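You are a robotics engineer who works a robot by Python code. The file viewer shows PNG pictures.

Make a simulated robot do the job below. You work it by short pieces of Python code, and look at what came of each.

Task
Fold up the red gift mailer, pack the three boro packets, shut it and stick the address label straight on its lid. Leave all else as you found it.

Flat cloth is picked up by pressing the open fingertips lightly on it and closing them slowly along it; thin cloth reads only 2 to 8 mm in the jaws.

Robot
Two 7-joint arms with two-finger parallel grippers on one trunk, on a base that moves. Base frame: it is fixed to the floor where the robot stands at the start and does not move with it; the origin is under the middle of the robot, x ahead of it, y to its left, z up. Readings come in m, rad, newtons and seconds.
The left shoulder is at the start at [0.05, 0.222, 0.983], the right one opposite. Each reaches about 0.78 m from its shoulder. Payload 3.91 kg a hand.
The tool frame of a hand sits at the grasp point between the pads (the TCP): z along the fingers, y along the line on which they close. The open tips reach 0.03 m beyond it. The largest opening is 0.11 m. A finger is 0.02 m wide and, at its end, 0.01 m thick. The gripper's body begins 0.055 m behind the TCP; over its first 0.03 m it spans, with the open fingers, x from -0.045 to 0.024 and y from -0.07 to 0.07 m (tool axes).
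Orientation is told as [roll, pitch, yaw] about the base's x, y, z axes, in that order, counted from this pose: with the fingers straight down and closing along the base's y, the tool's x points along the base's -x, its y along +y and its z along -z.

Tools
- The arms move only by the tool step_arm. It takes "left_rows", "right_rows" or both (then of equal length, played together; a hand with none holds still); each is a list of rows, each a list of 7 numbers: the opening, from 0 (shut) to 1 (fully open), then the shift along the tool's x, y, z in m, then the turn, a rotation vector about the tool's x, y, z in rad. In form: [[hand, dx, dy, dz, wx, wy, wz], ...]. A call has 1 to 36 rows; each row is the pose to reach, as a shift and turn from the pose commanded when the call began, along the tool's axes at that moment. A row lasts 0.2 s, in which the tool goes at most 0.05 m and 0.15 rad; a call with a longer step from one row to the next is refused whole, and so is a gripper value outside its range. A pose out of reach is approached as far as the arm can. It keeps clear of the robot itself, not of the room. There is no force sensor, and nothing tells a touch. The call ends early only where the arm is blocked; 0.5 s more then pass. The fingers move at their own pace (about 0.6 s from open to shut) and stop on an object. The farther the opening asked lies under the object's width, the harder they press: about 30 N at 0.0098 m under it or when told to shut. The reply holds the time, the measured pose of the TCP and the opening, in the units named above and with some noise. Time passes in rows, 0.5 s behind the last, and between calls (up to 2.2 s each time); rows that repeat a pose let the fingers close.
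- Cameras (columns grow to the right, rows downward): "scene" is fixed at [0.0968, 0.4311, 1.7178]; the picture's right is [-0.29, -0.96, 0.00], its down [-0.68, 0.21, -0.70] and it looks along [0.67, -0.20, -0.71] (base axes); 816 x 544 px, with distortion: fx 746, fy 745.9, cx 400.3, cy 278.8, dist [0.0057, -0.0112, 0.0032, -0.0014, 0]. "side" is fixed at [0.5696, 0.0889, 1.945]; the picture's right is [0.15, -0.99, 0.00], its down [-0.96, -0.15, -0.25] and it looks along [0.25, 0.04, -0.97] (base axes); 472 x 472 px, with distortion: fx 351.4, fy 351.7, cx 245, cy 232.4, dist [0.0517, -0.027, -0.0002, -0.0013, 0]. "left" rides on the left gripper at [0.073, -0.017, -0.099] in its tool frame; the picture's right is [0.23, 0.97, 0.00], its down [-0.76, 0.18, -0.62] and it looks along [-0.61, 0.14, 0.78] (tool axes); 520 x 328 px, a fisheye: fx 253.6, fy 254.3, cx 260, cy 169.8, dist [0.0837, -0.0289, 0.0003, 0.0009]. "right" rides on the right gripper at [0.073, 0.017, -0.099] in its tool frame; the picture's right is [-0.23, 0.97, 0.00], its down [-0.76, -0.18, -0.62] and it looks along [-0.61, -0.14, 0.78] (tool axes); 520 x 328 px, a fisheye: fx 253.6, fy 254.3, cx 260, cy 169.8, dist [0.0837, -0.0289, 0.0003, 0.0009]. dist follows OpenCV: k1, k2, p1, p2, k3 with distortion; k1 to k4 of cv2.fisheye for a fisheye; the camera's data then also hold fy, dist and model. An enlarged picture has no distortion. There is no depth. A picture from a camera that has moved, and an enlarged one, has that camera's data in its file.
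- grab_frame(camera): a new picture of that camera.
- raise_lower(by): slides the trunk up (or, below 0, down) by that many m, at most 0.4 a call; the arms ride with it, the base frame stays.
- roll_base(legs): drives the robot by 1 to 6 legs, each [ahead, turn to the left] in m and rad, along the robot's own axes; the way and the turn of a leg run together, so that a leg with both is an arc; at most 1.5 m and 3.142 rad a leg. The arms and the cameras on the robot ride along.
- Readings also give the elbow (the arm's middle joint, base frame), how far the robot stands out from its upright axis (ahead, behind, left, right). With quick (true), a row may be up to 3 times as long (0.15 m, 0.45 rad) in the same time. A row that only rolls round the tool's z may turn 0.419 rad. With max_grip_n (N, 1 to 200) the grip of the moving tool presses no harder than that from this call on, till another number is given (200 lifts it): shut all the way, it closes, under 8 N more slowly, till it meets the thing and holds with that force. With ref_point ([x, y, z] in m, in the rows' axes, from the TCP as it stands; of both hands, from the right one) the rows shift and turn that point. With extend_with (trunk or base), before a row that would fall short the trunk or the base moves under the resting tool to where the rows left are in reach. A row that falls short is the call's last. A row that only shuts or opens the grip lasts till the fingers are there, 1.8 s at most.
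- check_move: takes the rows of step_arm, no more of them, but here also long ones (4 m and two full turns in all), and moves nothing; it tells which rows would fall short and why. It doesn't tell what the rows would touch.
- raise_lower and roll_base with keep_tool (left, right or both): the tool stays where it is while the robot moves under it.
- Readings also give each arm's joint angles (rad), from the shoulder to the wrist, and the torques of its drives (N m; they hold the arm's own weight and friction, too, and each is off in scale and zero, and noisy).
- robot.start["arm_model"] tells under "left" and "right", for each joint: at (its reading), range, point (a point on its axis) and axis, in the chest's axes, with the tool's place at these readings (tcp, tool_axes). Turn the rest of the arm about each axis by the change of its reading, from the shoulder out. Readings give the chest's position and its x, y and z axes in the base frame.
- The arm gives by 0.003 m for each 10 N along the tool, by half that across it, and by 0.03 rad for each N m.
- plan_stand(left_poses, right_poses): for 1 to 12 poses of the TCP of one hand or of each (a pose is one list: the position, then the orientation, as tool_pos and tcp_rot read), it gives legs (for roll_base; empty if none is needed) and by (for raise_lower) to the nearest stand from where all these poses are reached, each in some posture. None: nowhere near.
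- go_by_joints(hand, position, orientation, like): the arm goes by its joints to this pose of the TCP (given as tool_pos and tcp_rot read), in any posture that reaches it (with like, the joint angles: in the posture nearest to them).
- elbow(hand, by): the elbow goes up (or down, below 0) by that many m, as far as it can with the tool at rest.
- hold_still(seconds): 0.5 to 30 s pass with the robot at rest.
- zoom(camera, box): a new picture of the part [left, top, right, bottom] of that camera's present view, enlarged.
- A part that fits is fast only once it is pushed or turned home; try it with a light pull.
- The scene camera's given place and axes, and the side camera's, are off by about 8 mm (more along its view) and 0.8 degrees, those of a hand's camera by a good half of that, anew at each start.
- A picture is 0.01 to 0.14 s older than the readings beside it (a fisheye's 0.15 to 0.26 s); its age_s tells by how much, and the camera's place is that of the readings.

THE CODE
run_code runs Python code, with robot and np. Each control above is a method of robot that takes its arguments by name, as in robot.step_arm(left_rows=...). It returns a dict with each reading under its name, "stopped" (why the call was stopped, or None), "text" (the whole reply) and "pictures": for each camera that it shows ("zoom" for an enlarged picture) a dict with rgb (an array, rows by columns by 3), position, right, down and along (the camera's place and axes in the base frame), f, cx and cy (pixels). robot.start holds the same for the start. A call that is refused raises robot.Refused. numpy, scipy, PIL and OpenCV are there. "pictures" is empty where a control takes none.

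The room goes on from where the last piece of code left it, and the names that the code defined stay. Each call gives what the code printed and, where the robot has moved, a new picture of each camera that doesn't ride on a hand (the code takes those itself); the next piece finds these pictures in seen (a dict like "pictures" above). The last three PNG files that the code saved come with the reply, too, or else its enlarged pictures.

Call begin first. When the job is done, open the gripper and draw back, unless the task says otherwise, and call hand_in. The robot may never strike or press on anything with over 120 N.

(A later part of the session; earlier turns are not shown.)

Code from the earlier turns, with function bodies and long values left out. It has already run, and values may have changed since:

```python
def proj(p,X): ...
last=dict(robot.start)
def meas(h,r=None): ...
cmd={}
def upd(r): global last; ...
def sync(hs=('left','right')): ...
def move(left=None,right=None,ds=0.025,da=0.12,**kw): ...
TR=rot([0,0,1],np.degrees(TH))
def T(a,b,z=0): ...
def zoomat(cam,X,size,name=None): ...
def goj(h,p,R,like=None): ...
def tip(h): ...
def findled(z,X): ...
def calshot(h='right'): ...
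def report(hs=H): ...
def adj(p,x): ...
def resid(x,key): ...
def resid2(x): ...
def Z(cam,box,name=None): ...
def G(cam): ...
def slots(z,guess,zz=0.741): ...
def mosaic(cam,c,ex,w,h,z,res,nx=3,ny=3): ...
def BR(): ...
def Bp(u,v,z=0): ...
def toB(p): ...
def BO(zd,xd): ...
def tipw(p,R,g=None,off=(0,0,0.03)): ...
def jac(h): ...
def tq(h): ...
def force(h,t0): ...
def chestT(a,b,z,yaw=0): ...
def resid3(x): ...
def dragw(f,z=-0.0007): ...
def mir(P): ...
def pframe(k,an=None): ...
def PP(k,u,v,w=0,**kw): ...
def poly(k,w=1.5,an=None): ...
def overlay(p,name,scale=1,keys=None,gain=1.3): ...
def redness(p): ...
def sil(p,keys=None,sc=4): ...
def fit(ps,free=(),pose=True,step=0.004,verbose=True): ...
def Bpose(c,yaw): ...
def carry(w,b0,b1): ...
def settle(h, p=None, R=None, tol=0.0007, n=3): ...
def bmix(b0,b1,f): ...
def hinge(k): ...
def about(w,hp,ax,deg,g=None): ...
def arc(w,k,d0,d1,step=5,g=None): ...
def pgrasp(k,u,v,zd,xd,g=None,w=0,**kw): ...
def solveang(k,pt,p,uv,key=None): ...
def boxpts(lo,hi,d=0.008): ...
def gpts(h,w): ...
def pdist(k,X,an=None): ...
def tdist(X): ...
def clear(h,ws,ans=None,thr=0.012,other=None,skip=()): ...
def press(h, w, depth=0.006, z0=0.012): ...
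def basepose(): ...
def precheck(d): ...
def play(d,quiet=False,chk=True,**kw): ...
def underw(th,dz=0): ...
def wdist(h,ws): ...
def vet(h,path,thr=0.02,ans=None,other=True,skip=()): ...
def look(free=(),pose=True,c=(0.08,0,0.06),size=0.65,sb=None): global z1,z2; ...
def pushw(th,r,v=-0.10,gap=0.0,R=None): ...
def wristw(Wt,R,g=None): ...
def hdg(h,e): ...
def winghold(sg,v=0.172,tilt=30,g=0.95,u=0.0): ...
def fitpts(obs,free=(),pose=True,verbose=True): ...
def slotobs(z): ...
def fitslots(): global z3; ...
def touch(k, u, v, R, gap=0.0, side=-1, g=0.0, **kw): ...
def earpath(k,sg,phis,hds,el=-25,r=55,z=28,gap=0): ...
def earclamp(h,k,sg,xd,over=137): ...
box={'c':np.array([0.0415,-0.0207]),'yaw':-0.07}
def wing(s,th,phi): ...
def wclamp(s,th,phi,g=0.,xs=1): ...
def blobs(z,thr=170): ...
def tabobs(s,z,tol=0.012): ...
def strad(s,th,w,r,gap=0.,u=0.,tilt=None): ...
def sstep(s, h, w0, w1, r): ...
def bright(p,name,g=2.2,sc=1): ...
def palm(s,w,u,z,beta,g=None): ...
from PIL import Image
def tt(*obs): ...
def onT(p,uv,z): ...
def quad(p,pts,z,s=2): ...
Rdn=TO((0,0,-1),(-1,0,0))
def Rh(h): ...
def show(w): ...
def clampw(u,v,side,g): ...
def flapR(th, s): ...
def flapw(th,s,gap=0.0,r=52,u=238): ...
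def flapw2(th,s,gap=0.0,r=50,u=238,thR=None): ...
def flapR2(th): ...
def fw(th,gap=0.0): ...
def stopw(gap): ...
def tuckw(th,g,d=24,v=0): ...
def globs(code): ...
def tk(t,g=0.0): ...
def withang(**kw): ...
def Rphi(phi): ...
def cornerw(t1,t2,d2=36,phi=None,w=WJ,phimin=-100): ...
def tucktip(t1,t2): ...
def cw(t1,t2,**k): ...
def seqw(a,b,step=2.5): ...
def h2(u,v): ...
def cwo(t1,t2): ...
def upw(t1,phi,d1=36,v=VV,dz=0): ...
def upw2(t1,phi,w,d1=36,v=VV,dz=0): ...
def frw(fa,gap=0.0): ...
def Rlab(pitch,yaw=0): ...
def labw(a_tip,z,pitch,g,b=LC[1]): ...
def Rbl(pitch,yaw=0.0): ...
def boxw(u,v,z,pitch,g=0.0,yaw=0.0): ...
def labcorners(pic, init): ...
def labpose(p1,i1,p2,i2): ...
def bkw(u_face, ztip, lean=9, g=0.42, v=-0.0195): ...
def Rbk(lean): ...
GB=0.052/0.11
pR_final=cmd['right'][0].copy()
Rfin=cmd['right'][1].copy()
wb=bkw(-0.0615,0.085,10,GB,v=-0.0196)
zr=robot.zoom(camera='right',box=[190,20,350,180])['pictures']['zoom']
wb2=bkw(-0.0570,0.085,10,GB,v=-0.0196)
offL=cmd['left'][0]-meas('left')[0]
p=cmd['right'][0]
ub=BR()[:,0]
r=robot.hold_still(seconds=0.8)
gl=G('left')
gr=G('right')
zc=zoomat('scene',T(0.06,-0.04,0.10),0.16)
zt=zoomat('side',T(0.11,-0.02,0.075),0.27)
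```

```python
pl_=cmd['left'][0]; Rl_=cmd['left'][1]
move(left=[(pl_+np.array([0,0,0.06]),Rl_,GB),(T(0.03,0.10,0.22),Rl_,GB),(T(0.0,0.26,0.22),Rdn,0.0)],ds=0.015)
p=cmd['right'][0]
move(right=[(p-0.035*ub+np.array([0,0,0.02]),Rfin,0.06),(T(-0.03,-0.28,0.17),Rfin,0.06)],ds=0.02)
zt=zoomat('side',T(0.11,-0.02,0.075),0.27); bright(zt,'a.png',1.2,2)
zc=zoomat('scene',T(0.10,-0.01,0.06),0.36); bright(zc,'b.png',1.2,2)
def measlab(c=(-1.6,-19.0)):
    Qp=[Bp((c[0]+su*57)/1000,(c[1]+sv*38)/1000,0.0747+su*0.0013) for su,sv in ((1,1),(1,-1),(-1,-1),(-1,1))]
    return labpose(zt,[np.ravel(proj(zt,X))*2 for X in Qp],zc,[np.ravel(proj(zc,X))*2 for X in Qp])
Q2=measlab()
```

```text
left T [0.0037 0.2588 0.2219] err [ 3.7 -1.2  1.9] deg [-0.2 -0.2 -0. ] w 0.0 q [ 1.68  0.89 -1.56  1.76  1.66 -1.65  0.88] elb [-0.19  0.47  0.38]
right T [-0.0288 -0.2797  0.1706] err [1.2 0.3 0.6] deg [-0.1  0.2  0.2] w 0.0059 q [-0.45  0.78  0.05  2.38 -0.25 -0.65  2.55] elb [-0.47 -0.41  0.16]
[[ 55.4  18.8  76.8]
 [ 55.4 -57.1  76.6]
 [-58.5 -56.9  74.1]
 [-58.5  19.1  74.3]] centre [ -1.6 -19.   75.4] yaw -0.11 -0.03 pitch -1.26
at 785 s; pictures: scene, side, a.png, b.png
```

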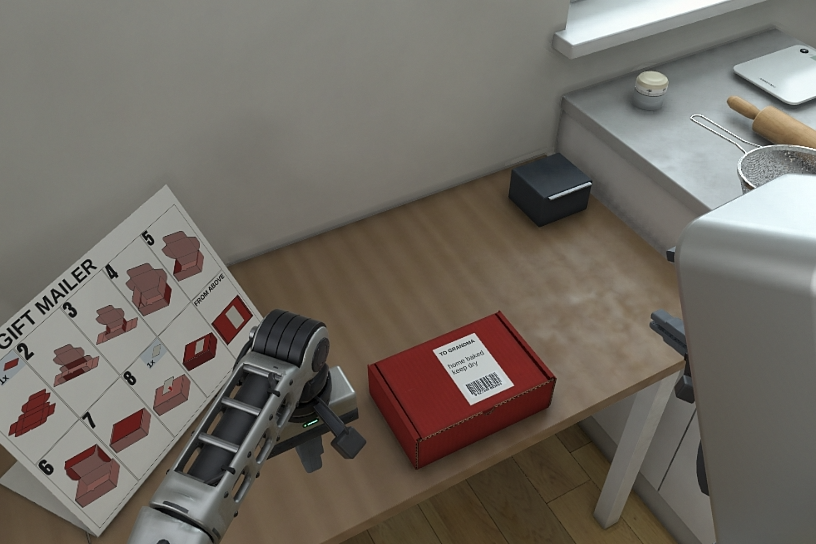

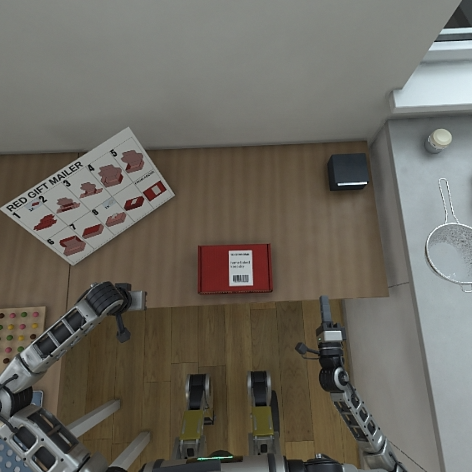

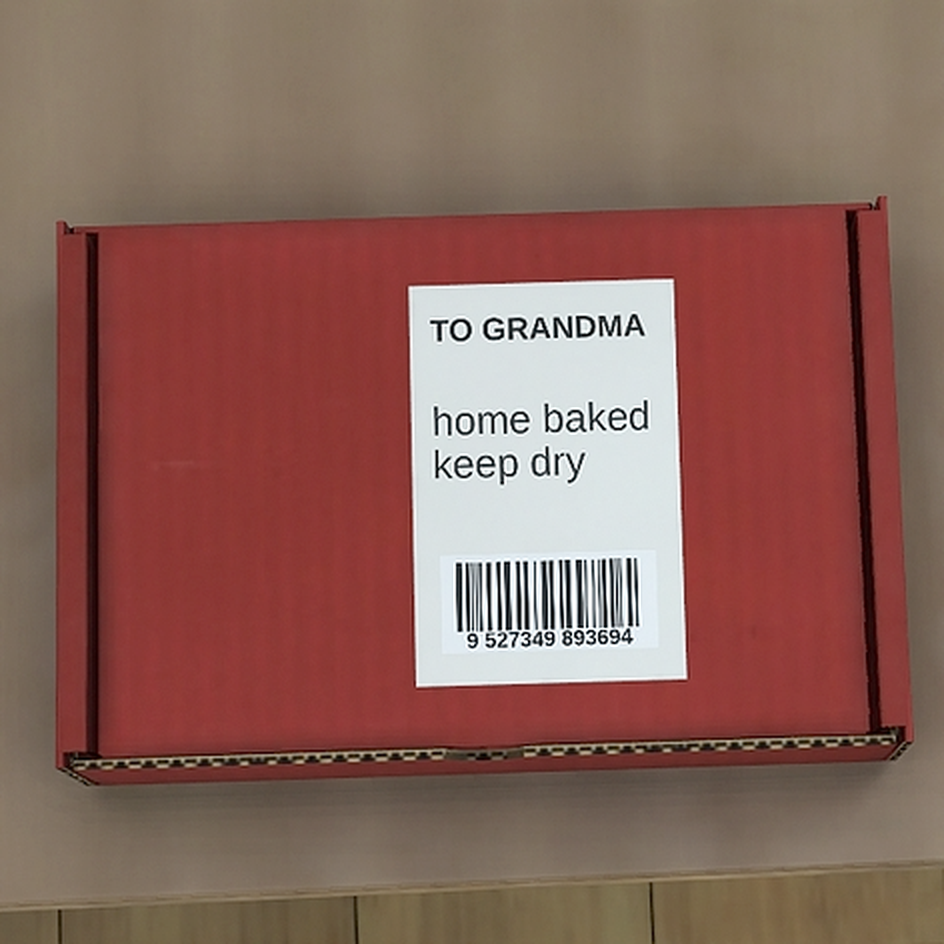

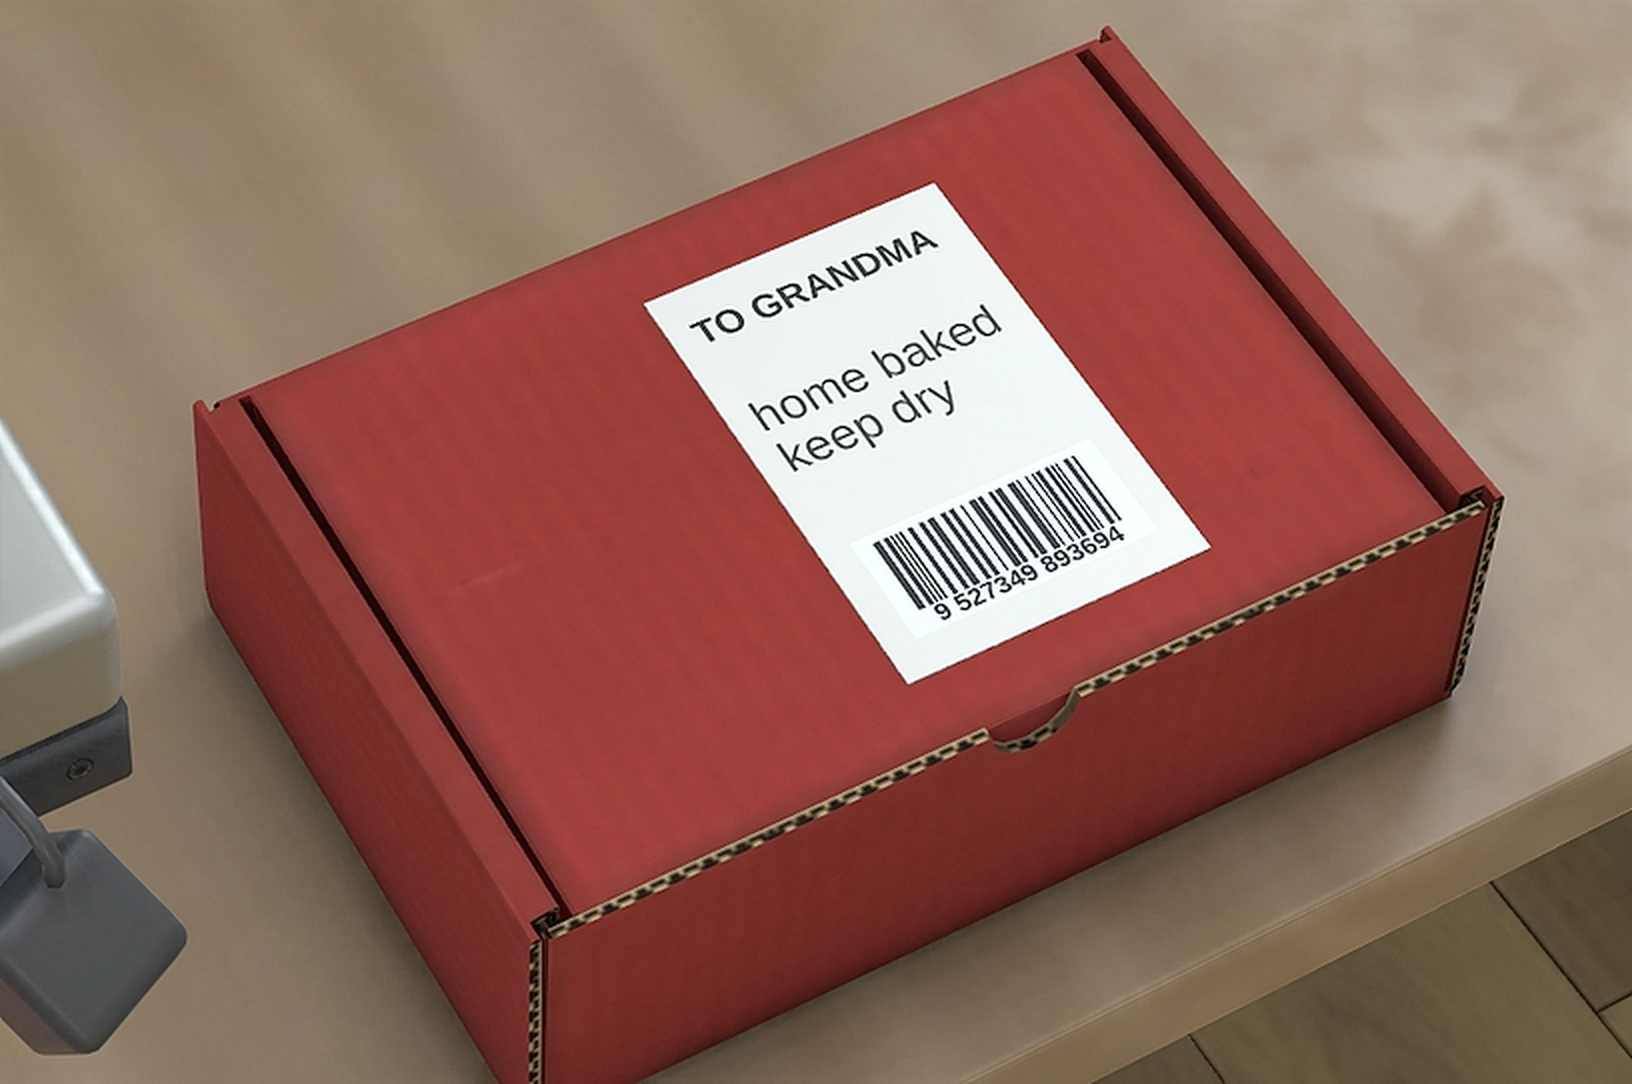

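```python
pr=[(T(0.02,-0.30,0.20),Rlab(35),0.0),(T(0.03,-0.30,0.21),Rlab(65),0.0),(T(0.02,-0.30,0.21),Rh(90),0.0),(T(0.02,-0.30,0.21),Rh(180),0.0)]
ok=vet('right',pr,0.03)
if ok:
    move(right=pr)
    r=robot.elbow(hand='right',by=0.2); upd(r); sync(('right',))
    r=robot.roll_base(legs=[[0.07,0]]); upd(r); sync(('left','right')); print(r['stopped'],basepose())
    report(('left','right'))
    Rb=BO((0,0,-1),(-1,0,0))
    def pw(u,v,z): return (Bp(u,v,z+0.03),Rb,0.0)
    print(vet('right',[pw(-0.0016,-0.019,0.13),pw(-0.0016,-0.019,0.08),pw(0.042,0.005,0.08),pw(0.042,-0.043,0.08),pw(-0.045,-0.043,0.08),pw(-0.045,0.005,0.08)],0.0))
```

```text
wrist dist 0.252..0.431 21 | right clear
  reach ok
right T [ 0.0213 -0.2993  0.2084] err [ 1.3  0.7 -1.6] deg [-0.  -0.1 -0.1] w 0.0001 q [ 1.31  0.99 -1.08  1.62  1.44 -1.85  0.58] elb [-0.22 -0.43  0.32]
None (np.float64(-0.37721466494492367), np.float64(0.02956159486072038), 0.0010000000000000009)
left T [0.0725 0.2587 0.2209] err [0. 0. 0.] deg [0. 0. 0.] w 0.0 q [ 1.69  0.89 -1.56  1.76  1.66 -1.66  0.88] elb [-0.13  0.47  0.39]
right T [ 0.0919 -0.3008  0.2101] err [0. 0. 0.] deg [0. 0. 0.] w 0.0001 q [ 1.33  0.99 -1.11  1.62  1.45 -1.83  0.58] elb [-0.15 -0.44  0.33]
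wrist dist 0.417..0.514 23 | right clear
  reach ok
True
at 794 s; pictures: scene, side
```

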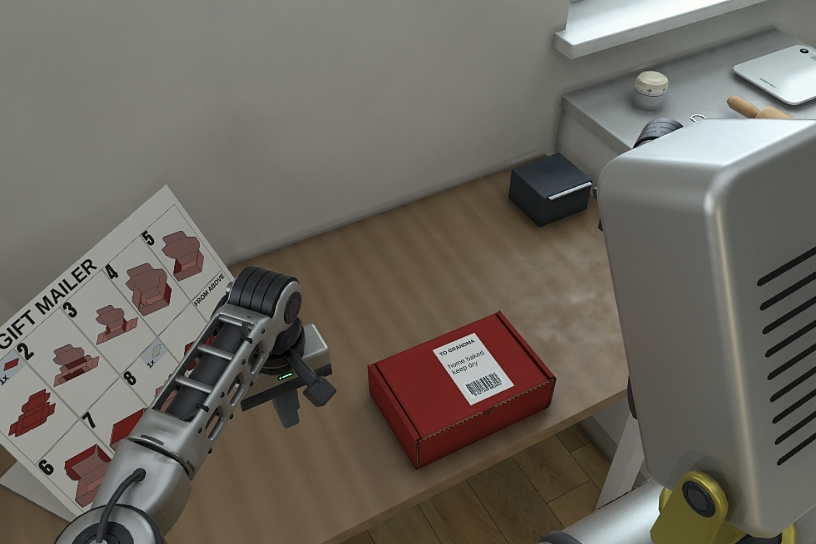

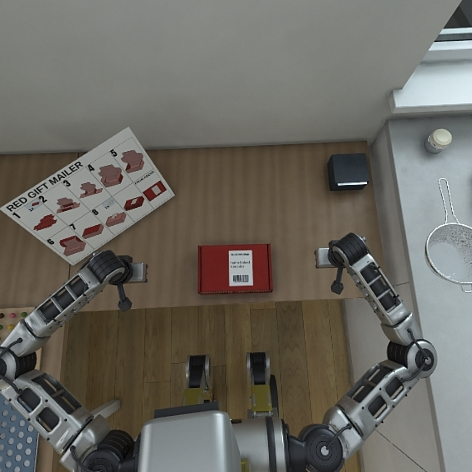

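```python
move(right=[pw(-0.0016,-0.019,0.13),pw(-0.0016,-0.019,0.085)])
move(right=[pw(-0.0016,-0.019,0.080)],ds=0.002,quiet=True)
t0_=tq('right'); print('start',toB(tip('right'))*1000)
for zc_ in (0.076,0.073,0.071,0.069,0.067):
    move(right=[pw(-0.0016,-0.019,zc_)],ds=0.002,quiet=True)
    F=force('right',t0_); print(zc_,(toB(tip('right'))*1000).round(1),F.round(1))
    if abs(F[2])>13: break
r=robot.hold_still(seconds=1.5); upd(r); print((toB(tip('right'))*1000).round(1),force('right',t0_).round(1))
zc=zoomat('scene',T(0.10,-0.01,0.06),0.36); bright(zc,'b.png',1.2,2)
```

```text
right T [ 0.1079 -0.041   0.1153] err [ 0.7 -0.3  0.3] deg [-0.2  0.   0. ] w 0.0001 q [ 1.26  0.35 -1.3   1.45  1.25 -1.7   1.06] elb [-0.05 -0.28  0.28]
start [ -2.5114 -19.5607  79.5001]
0.076 [ -2.1 -19.6  75.1] [-0.6 -1.2  0.6]
0.073 [ -1.5 -18.3  74.2] [-0.3 -0.5  3.3]
0.071 [ -1.5 -18.4  74. ] [-0.4 -0.7  8.4]
0.069 [ -1.4 -18.4  74. ] [-1.2 -1.  10.9]
0.067 [ -1.6 -18.3  73.8] [-3.4 -4.1 14.5]
[ -1.5 -18.3  73.8] [-3.  -3.8 14.2]
at 803 s; pictures: scene, side, b.png
```

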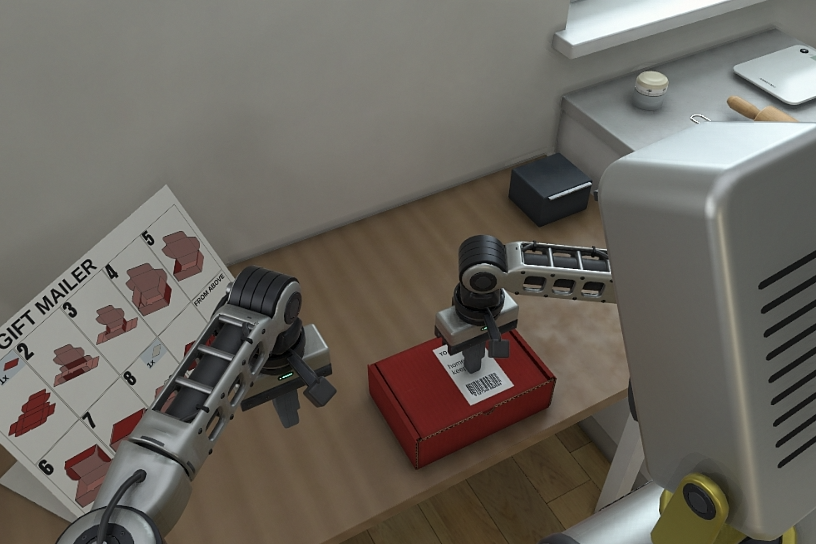

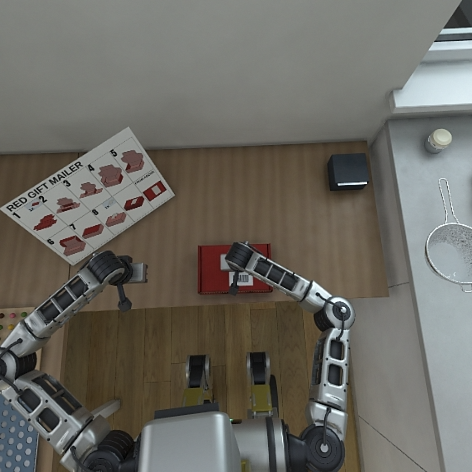

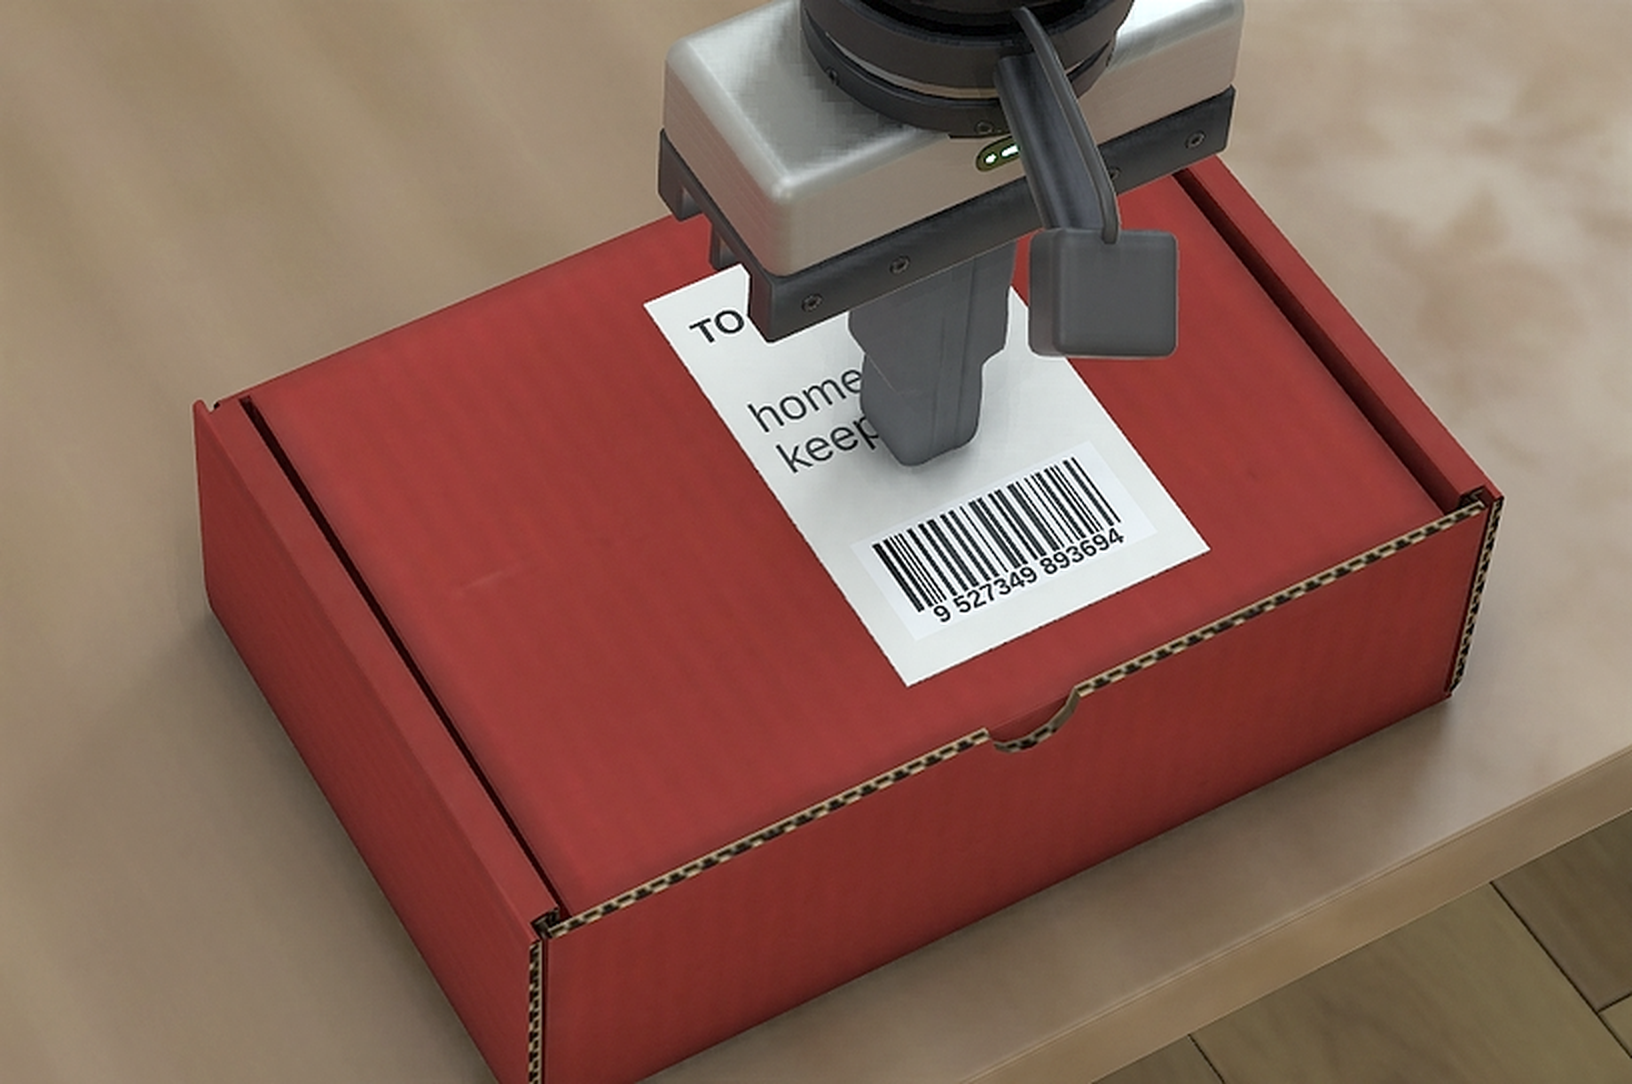

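```python
move(right=[pw(-0.0016,-0.019,0.086)],ds=0.004,quiet=True)
pts=[(0.040,-0.019),(0.041,0.004),(0.041,-0.042),(0.020,-0.019),(-0.0016,-0.043),(-0.0016,0.005),(-0.023,-0.019),(-0.044,0.004),(-0.044,-0.019),(-0.044,-0.042)]
for u,v in pts:
    ztop=0.0747+0.027*u
    move(right=[pw(u,v,ztop+0.011),pw(u,v,ztop+0.005)],ds=0.012,quiet=True)
    t0_=tq('right')
    move(right=[pw(u,v,ztop-0.001),pw(u,v,ztop-0.006)],ds=0.0025,quiet=True)
    r=robot.hold_still(seconds=0.8); upd(r)
    print((u,v),(toB(tip('right'))*1000).round(1),force('right',t0_).round(1))
    move(right=[pw(u,v,ztop+0.011)],ds=0.005,quiet=True)
move(right=[pw(-0.03,-0.03,0.13),(T(0.04,-0.29,0.2),Rdn,0.0)])
zt=zoomat('side',T(0.11,-0.02,0.075),0.27); bright(zt,'a.png',1.2,2)
zc=zoomat('scene',T(0.10,-0.01,0.06),0.36); bright(zc,'b.png',1.2,2)
Q3=measlab()
```

```text
(0.04, -0.019) [ 39.2 -18.1  74.9] [-2.2 -2.2  9.2]
(0.041, 0.004) [41.5  5.6 74.6] [ 0.9 -1.7 11.1]
(0.041, -0.042) [ 41.6 -40.5  75.2] [-0.4 -0.9  8.2]
(0.02, -0.019) [ 18.9 -19.8  74. ] [-2.6 -3.  12.2]
(-0.0016, -0.043) [ -2.5 -41.3  74.5] [-1.2 -1.9 11.9]
(-0.0016, 0.005) [ 0.1  5.2 72.8] [-1.  -1.6 10.5]
(-0.023, -0.019) [-23.5 -18.6  73.5] [-1.3 -2.1 11.3]
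(-0.044, 0.004) [-44.9   5.   72.6] [-2.  -2.7 11.1]
(-0.044, -0.019) [-44.6 -18.7  72.8] [-2.5 -2.9 13.1]
(-0.044, -0.042) [-43.9 -40.9  72.7] [-0.1 -0.6 12.5]
right T [ 0.0367 -0.2886  0.1987] err [-3.3  1.4 -1.3] deg [ 0.1 -0.1 -0.2] w 0.0001 q [ 1.29  1.14 -1.14  1.89  1.52 -1.77  0.72] elb [-0.19 -0.46  0.33]
[[ 55.8  19.2  76.7]
 [ 55.8 -56.8  76.5]
 [-58.1 -56.7  73.2]
 [-58.1  19.3  73.4]] centre [ -1.1 -18.8  75. ] yaw -0.06 0.0 pitch -1.66
at 850 s; pictures: scene, side, a.png, b.png
```

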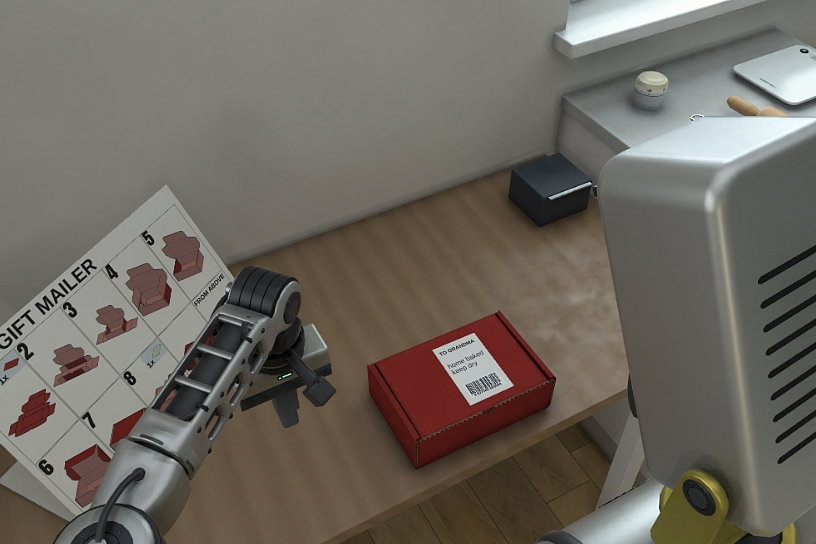

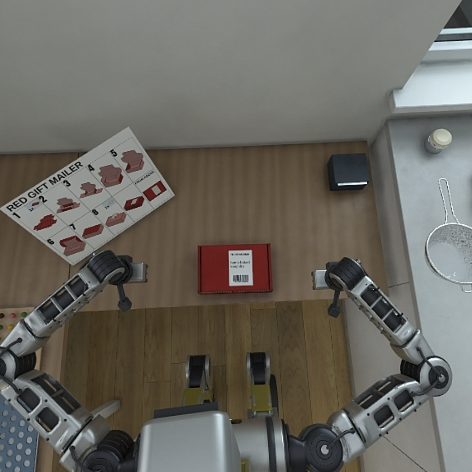

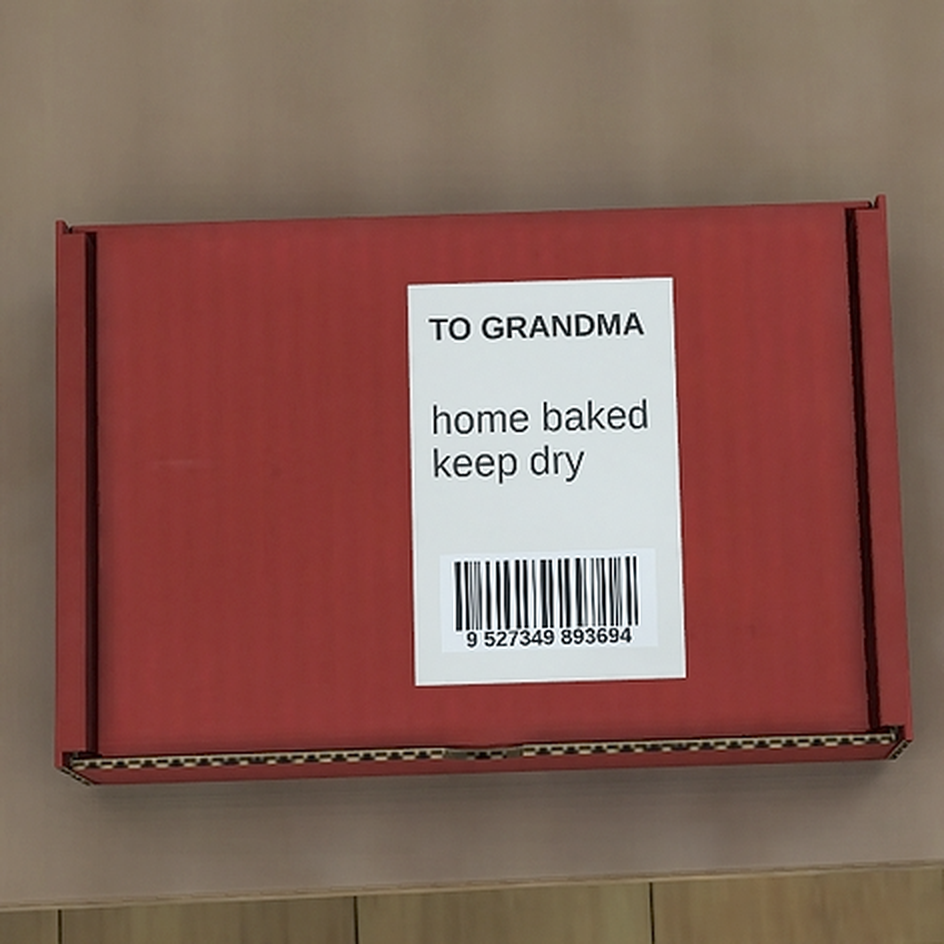

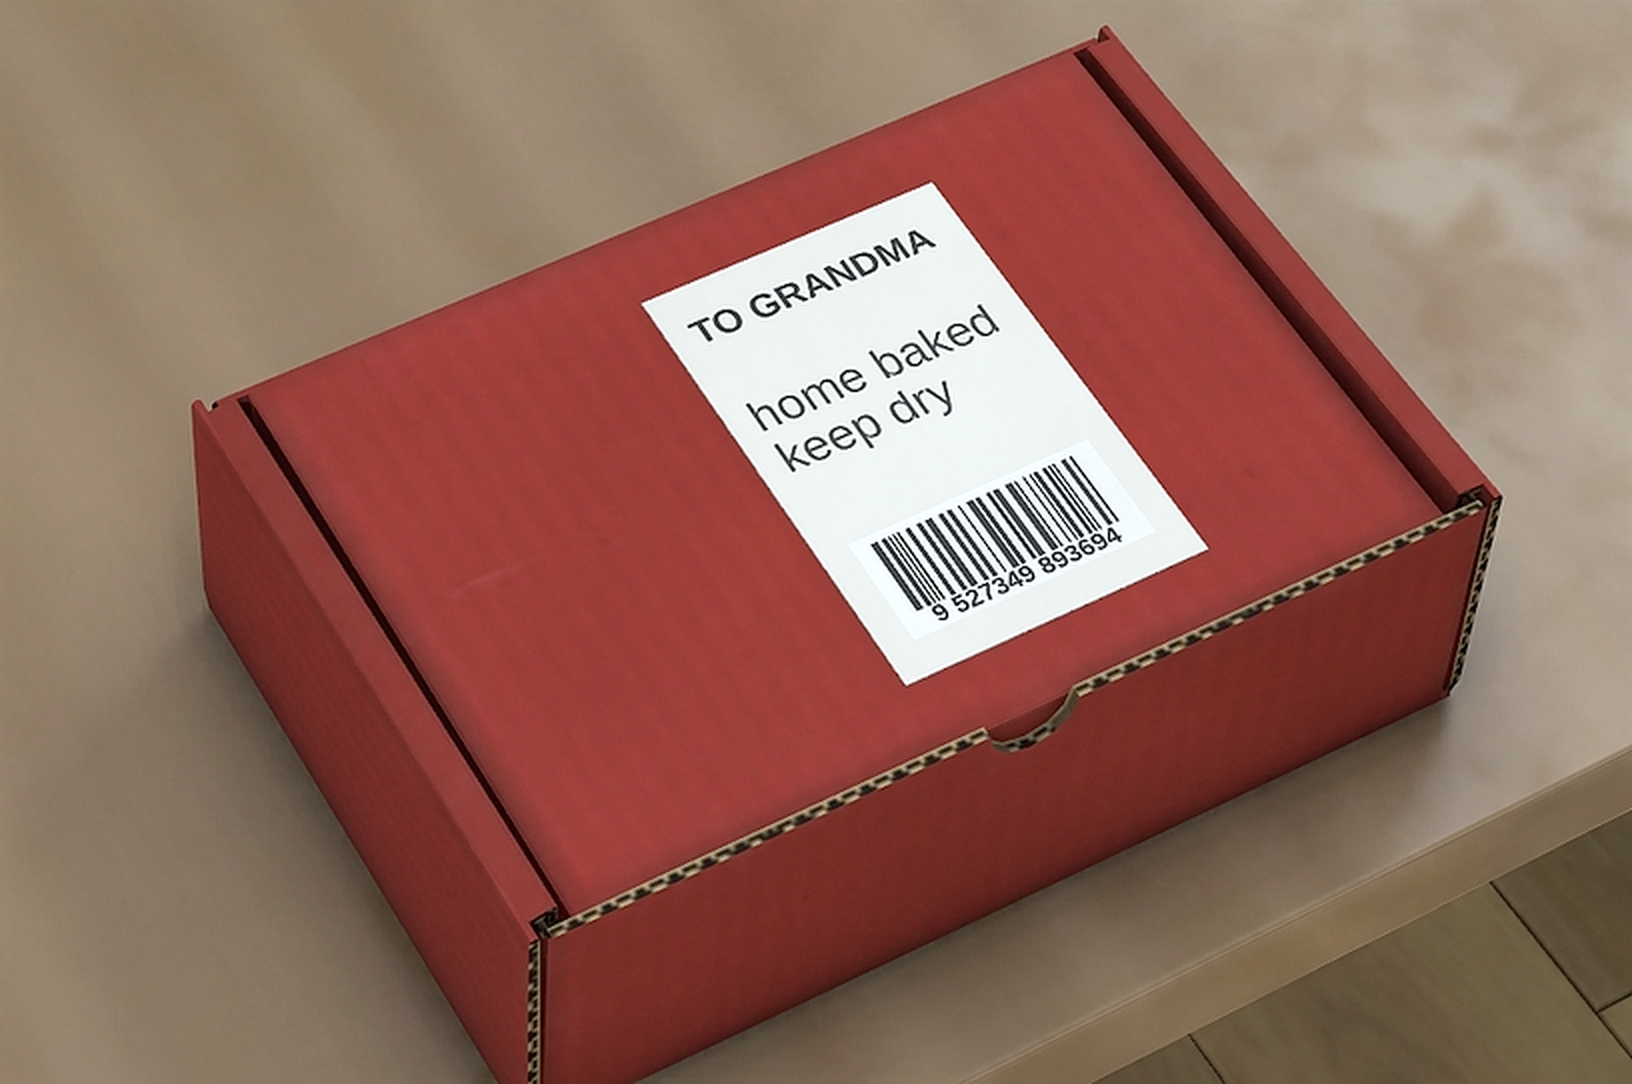

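```python
def ow(v,z,w): return (Bp(-0.001,v,z+0.03),Rb,w/0.11)
move(right=[ow(-0.0095,0.13,0.100),ow(-0.0095,0.084,0.100)])
settle('right',ow(-0.0095,0.079,0.1)[0])
offR=cmd['right'][0]-meas('right')[0]
t0_=tq('right')
for z_ in (0.0755,0.074,0.073,0.072):
    w_=ow(-0.0095,z_,0.100); move(right=[(w_[0]+offR,w_[1],w_[2])],ds=0.002,quiet=True)
    F=force('right',t0_); tz=toB(tip('right'))*1000; print(z_,tz.round(1),F.round(1),last['right_width'])
    if F[2]>1.8 and tz[2]<74.3: break
za=zoomat('scene',T(0.10,-0.03,0.075),0.2); bright(za,'a.png',1.2,1)
p=cmd['right'][0]
move(right=[(p,Rb,0.089/0.11)]*3,max_grip_n=4)
r=robot.hold_still(seconds=0.6); upd(r); print(r['right_width'],(toB(tip('right'))*1000).round(1))
zb=zoomat('scene',T(0.10,-0.03,0.075),0.2); bright(zb,'b.png',1.2,1)
gw=r['right_width']/0.11
move(right=[(p,Rb,0.1/0.11)]*2,max_grip_n=200)
move(right=[(p+np.array([0,0,0.05]),Rb,0.1/0.11),(T(0.04,-0.29,0.2),Rdn,0.6)])
zt=zoomat('side',T(0.11,-0.02,0.075),0.27); bright(zt,'c.png',1.2,2)
zc=zoomat('scene',T(0.10,-0.01,0.06),0.36)
Q4=measlab((-1.1,-18.8))
```

```text
right T [ 0.1063 -0.0314  0.1136] err [-1.6 -0.2 -0.4] deg [0.  0.1 0.2] w 0.0999 q [ 1.29  0.33 -1.35  1.44  1.29 -1.66  1.08] elb [-0.05 -0.27  0.28]
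0.0755 [ 0.4 -9.5 74. ] [-0.4 -1.3  0.4] 0.0999
0.074 [-0.  -9.3 74.5] [-0.3 -0.   1.2] 0.0998
0.073 [-0.1 -9.4 74.4] [-1.  -1.2  5.2] 0.0999
0.072 [-0.  -9.5 74.3] [-1.5 -2.3  7.7] 0.0999
right T [ 0.1089 -0.0308  0.1043] err [0.  0.5 2. ] deg [-0.1 -0.5 -0.2] w 0.0887 q [ 1.28  0.33 -1.36  1.42  1.27 -1.64  1.08] elb [-0.05 -0.27  0.28]
0.0887 [ 0.3 -9.1 74.3]
right T [ 0.1081 -0.0303  0.104 ] err [-0.7  0.9  1.7] deg [-0.  -0.6 -0. ] w 0.0996 q [ 1.28  0.33 -1.36  1.43  1.27 -1.64  1.08] elb [-0.05 -0.27  0.28]
right T [ 0.0403 -0.2904  0.1989] err [ 0.3 -0.4 -1.1] deg [-0.  -0.1 -0.2] w 0.0655 q [ 1.31  1.14 -1.15  1.87  1.52 -1.77  0.71] elb [-0.19 -0.46  0.33]
code155:20: RuntimeWarning: Mean of empty slice.
  c=pts.mean(0); u_,s_,vt=np.linalg.svd(pts-c); e=np.abs((pts-c)@vt[1]); pts=pts[e<max(0.3,2*np.median(e))]
numpy/_core/_methods.py:144: RuntimeWarning: invalid value encountered in scalar divide
  ret = ret.dtype.type(ret / rcount)
Traceback (most recent call last):
  File "code167", line 21, in <module>
    Q4=measlab((-1.1,-18.8))
  File "code163", line 10, in measlab
    return labpose(zt,[np.ravel(proj(zt,X))*2 for X in Qp],zc,[np.ravel(proj(zc,X))*2 for X in Qp])
  File "code155", line 27, in labpose
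    c1=labcorners(p1,np.array(i1)/2); c2=labcorners(p2,np.array(i2)/2)
  File "code155", line 20, in labcorners
    c=pts.mean(0); u_,s_,vt=np.linalg.svd(pts-c); e=np.abs((pts-c)@vt[1]); pts=pts[e<max(0.3,2*np.median(e))]
                            ~~~~~~~~~~~~~^^^^^^^
numpy.linalg.LinAlgError: 1-dimensional array given. Array must be at least two-dimensional
at 862 s; pictures: scene, side, a.png, b.png, c.png
```

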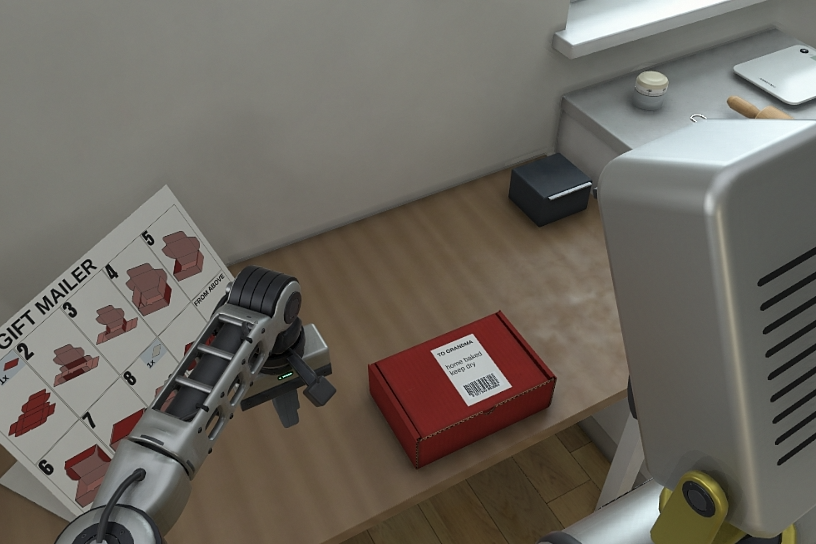

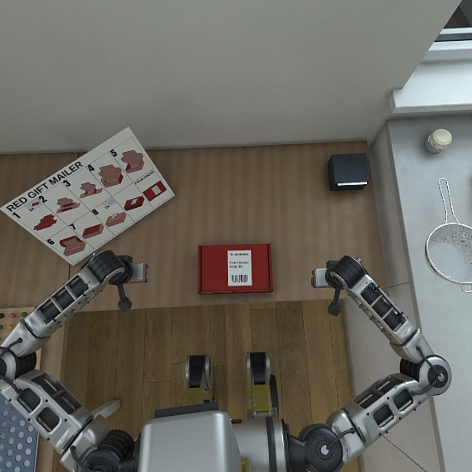

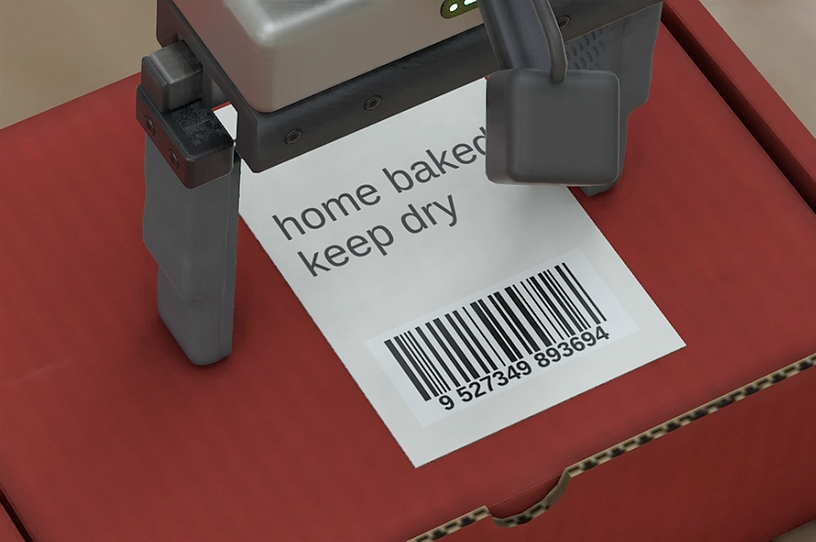

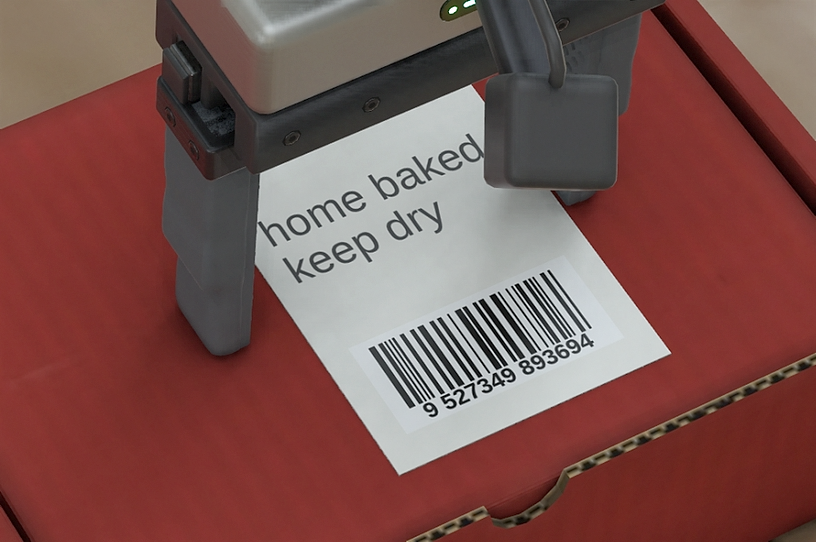

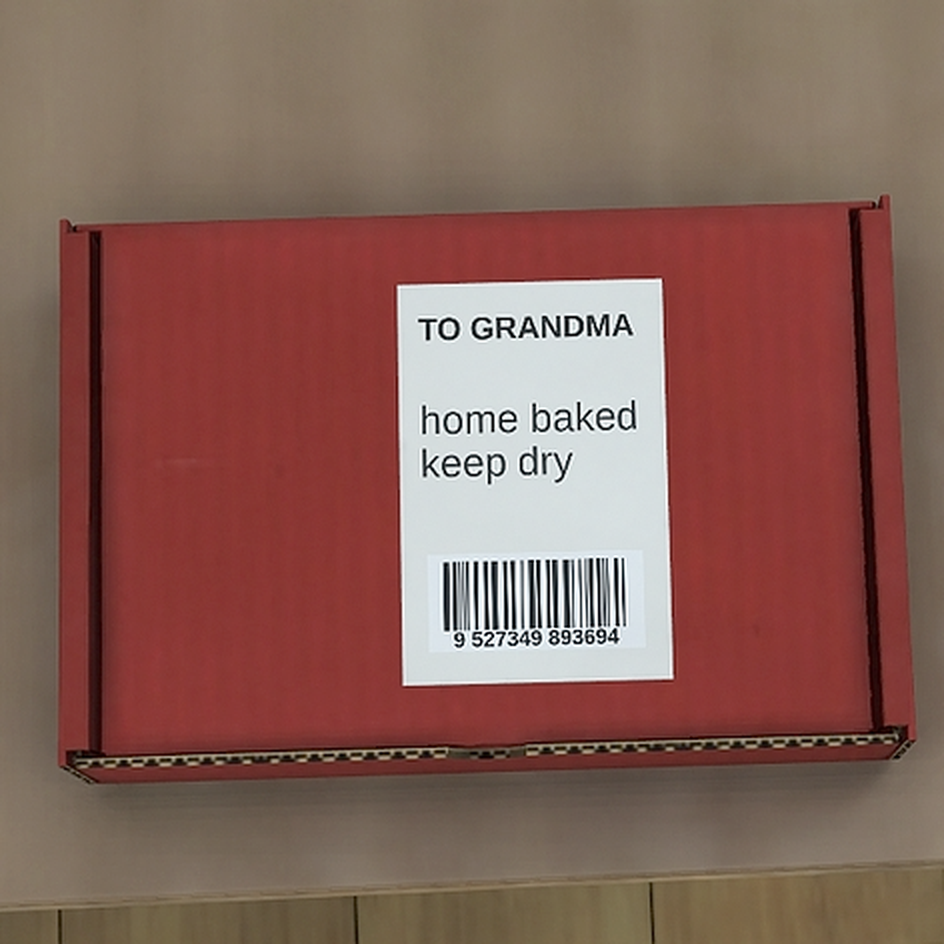

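```python
def boxcheck(zt):
    # box pose from the two dark gaps beside the lid and the back edge, top camera
    from scipy.ndimage import map_coordinates as mc
    im=zt['rgb'].astype(float); red=im[...,0]
    out=[]
    for sv in (1,-1):
        P=[]
        for u in np.linspace(-0.06,0.06,25):
            vs=np.linspace(0.098,0.116,91)*sv; z=0.0743+0.027*u
            uv=np.array([np.ravel(proj(zt,Bp(u,v,z))) for v in vs]); val=mc(red,[uv[:,1],uv[:,0]],order=1)
            hi=val[:15].mean(); lo=val.min(); j=np.argmax(val<(hi+lo)/2); f=(val[j-1]-(hi+lo)/2)/(val[j-1]-val[j])
            P.append((u,vs[j-1]+f*(vs[j]-vs[j-1])))
        P=np.array(P); out.append(np.polyfit(P[:,0],P[:,1],1))
    B=[]
    rg=im[...,0]-im[...,1]
    for v in np.linspace(-0.09,0.09,25):
        us=np.linspace(0.066,0.088,111); uv=np.array([np.ravel(proj(zt,Bp(u,v,0.075))) for u in us]); val=mc(im[...,1],[uv[:,1],uv[:,0]],order=1)
        m=(val[:10].mean()+val[-10:].mean())/2; j=np.argmax(val>m); B.append((v,us[j]))
    B=np.array(B); pb_=np.polyfit(B[:,0],B[:,1],1)
    dv=(out[0][1]+out[1][1])/2; yaw=np.degrees((out[0][0]+out[1][0])/2)
    return round(pb_[1]*1000,2),round(dv*1000,2),round(yaw,2),round(-np.degrees(pb_[0]),2)
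print('back edge u, dv, yaw, yaw2',boxcheck(zt))
Q4=measlab((-1.1,-15.5))
```

```text
back edge u, dv, yaw, yaw2 (np.float64(76.86), np.float64(-0.72), np.float64(-0.03), np.float64(-0.02))
[[ 55.9  22.2  76.7]
 [ 55.5 -53.8  76.5]
 [-58.3 -53.1  73.2]
 [-58.   22.8  73.4]] centre [ -1.2 -15.5  74.9] yaw -0.34 -0.27 pitch -1.64
at 862 s; pictures: none, as the robot has not moved
```

```python
box['c']=box['c']+np.array([0.0005,-0.0007]); Rb=BO((0,0,-1),(-1,0,0))
def state(c):
    global zt,zc
    zt=zoomat('side',T(0.11,-0.02,0.075),0.27); zc=zoomat('scene',T(0.10,-0.01,0.06),0.36)
    b_=boxcheck(zt); print('box: back edge u, dv, yaw',b_)
    for dv in (0,2,-2,4,-4,6,-6):
        try:
            Q=measlab((c[0],c[1]+dv)); break
        except Exception as e: pass
    m=Q.mean(0); print('label rel. box: du %.2f v %.2f'%(m[0]-b_[0]+76.3,m[1]-b_[1])); return Q
import warnings; warnings.filterwarnings('ignore')
def nudge(vc,w0,w1,Fn=1.5):
    move(right=[ow(vc,0.13,w0),ow(vc,0.084,w0)],quiet=True,max_grip_n=200)
    settle('right',ow(vc,0.079,w0)[0])
    offR=cmd['right'][0]-meas('right')[0]
    w_=ow(vc,0.078,w0); move(right=[(w_[0]+offR,w_[1],w_[2])],quiet=True)
    t0=tq('right')
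    for z_ in np.arange(0.0765,0.0715,-0.0006):
        w_=ow(vc,z_,w0); move(right=[(w_[0]+offR,w_[1],w_[2])],ds=0.002,quiet=True)
        F=force('right',t0); tz=toB(tip('right'))*1000; print(round(z_,4),tz.round(1),F.round(1),last['right_width'])
        if F[2]>Fn and tz[2]<74.8: break
    p=cmd['right'][0]
    move(right=[(p,Rb,w1/0.11)]*3,max_grip_n=3,quiet=True)
    r=robot.hold_still(seconds=0.6); upd(r); print('width',r['right_width'],(toB(tip('right'))*1000).round(1),force('right',t0).round(1))
    move(right=[(p+np.array([0,0,0.012]),Rb,w1/0.11)],ds=0.004,quiet=True,max_grip_n=200)
    move(right=[(p+np.array([0,0,0.05]),Rb,0.1/0.11),(T(0.04,-0.27,0.19),Rdn,0.6)],quiet=True)
nudge(-0.0273,0.104,0.092)
Q5=state((-1.6,-19.0)); bright(zt,'c.png',1.2,2)
```

```text
0.0765 [ -0.7 -27.4  76.3] [-0.1 -0.6  0.4] 0.1035
0.0759 [ -0.4 -28.   75.2] [-0.9 -0.8  0.3] 0.1035
0.0753 [ -0.3 -28.5  75.3] [-0.9 -0.7 -1.3] 0.1035
0.0747 [ -0.3 -28.2  75.5] [ 0.4 -0.1 -1.4] 0.1035
0.0741 [ -0.2 -27.7  74.5] [-0.5 -0.7  0.3] 0.1035
0.0735 [ -0.6 -27.3  74.2] [2.  0.3 0.6] 0.1034
0.0729 [  0.2 -28.2  74.5] [-0.3 -1.   3.2] 0.1034
width 0.0924 [ -1.3 -27.8  74.4] [ 0.4 -0.4  1.8]
box: back edge u, dv, yaw (np.float64(76.3), np.float64(0.02), np.float64(-0.02), np.float64(-0.01))
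[[130.1 109.7 -94.7]
 [ 54.8 -58.8  76.4]
 [-59.1 -58.6  73.2]
 [-63.6  13.5  87.7]] centre [15.6  1.4 35.7] yaw 17.33 -16.39 pitch 30.24
label rel. box: du 15.57 v 1.41
at 877 s; pictures: scene, side, c.png
```

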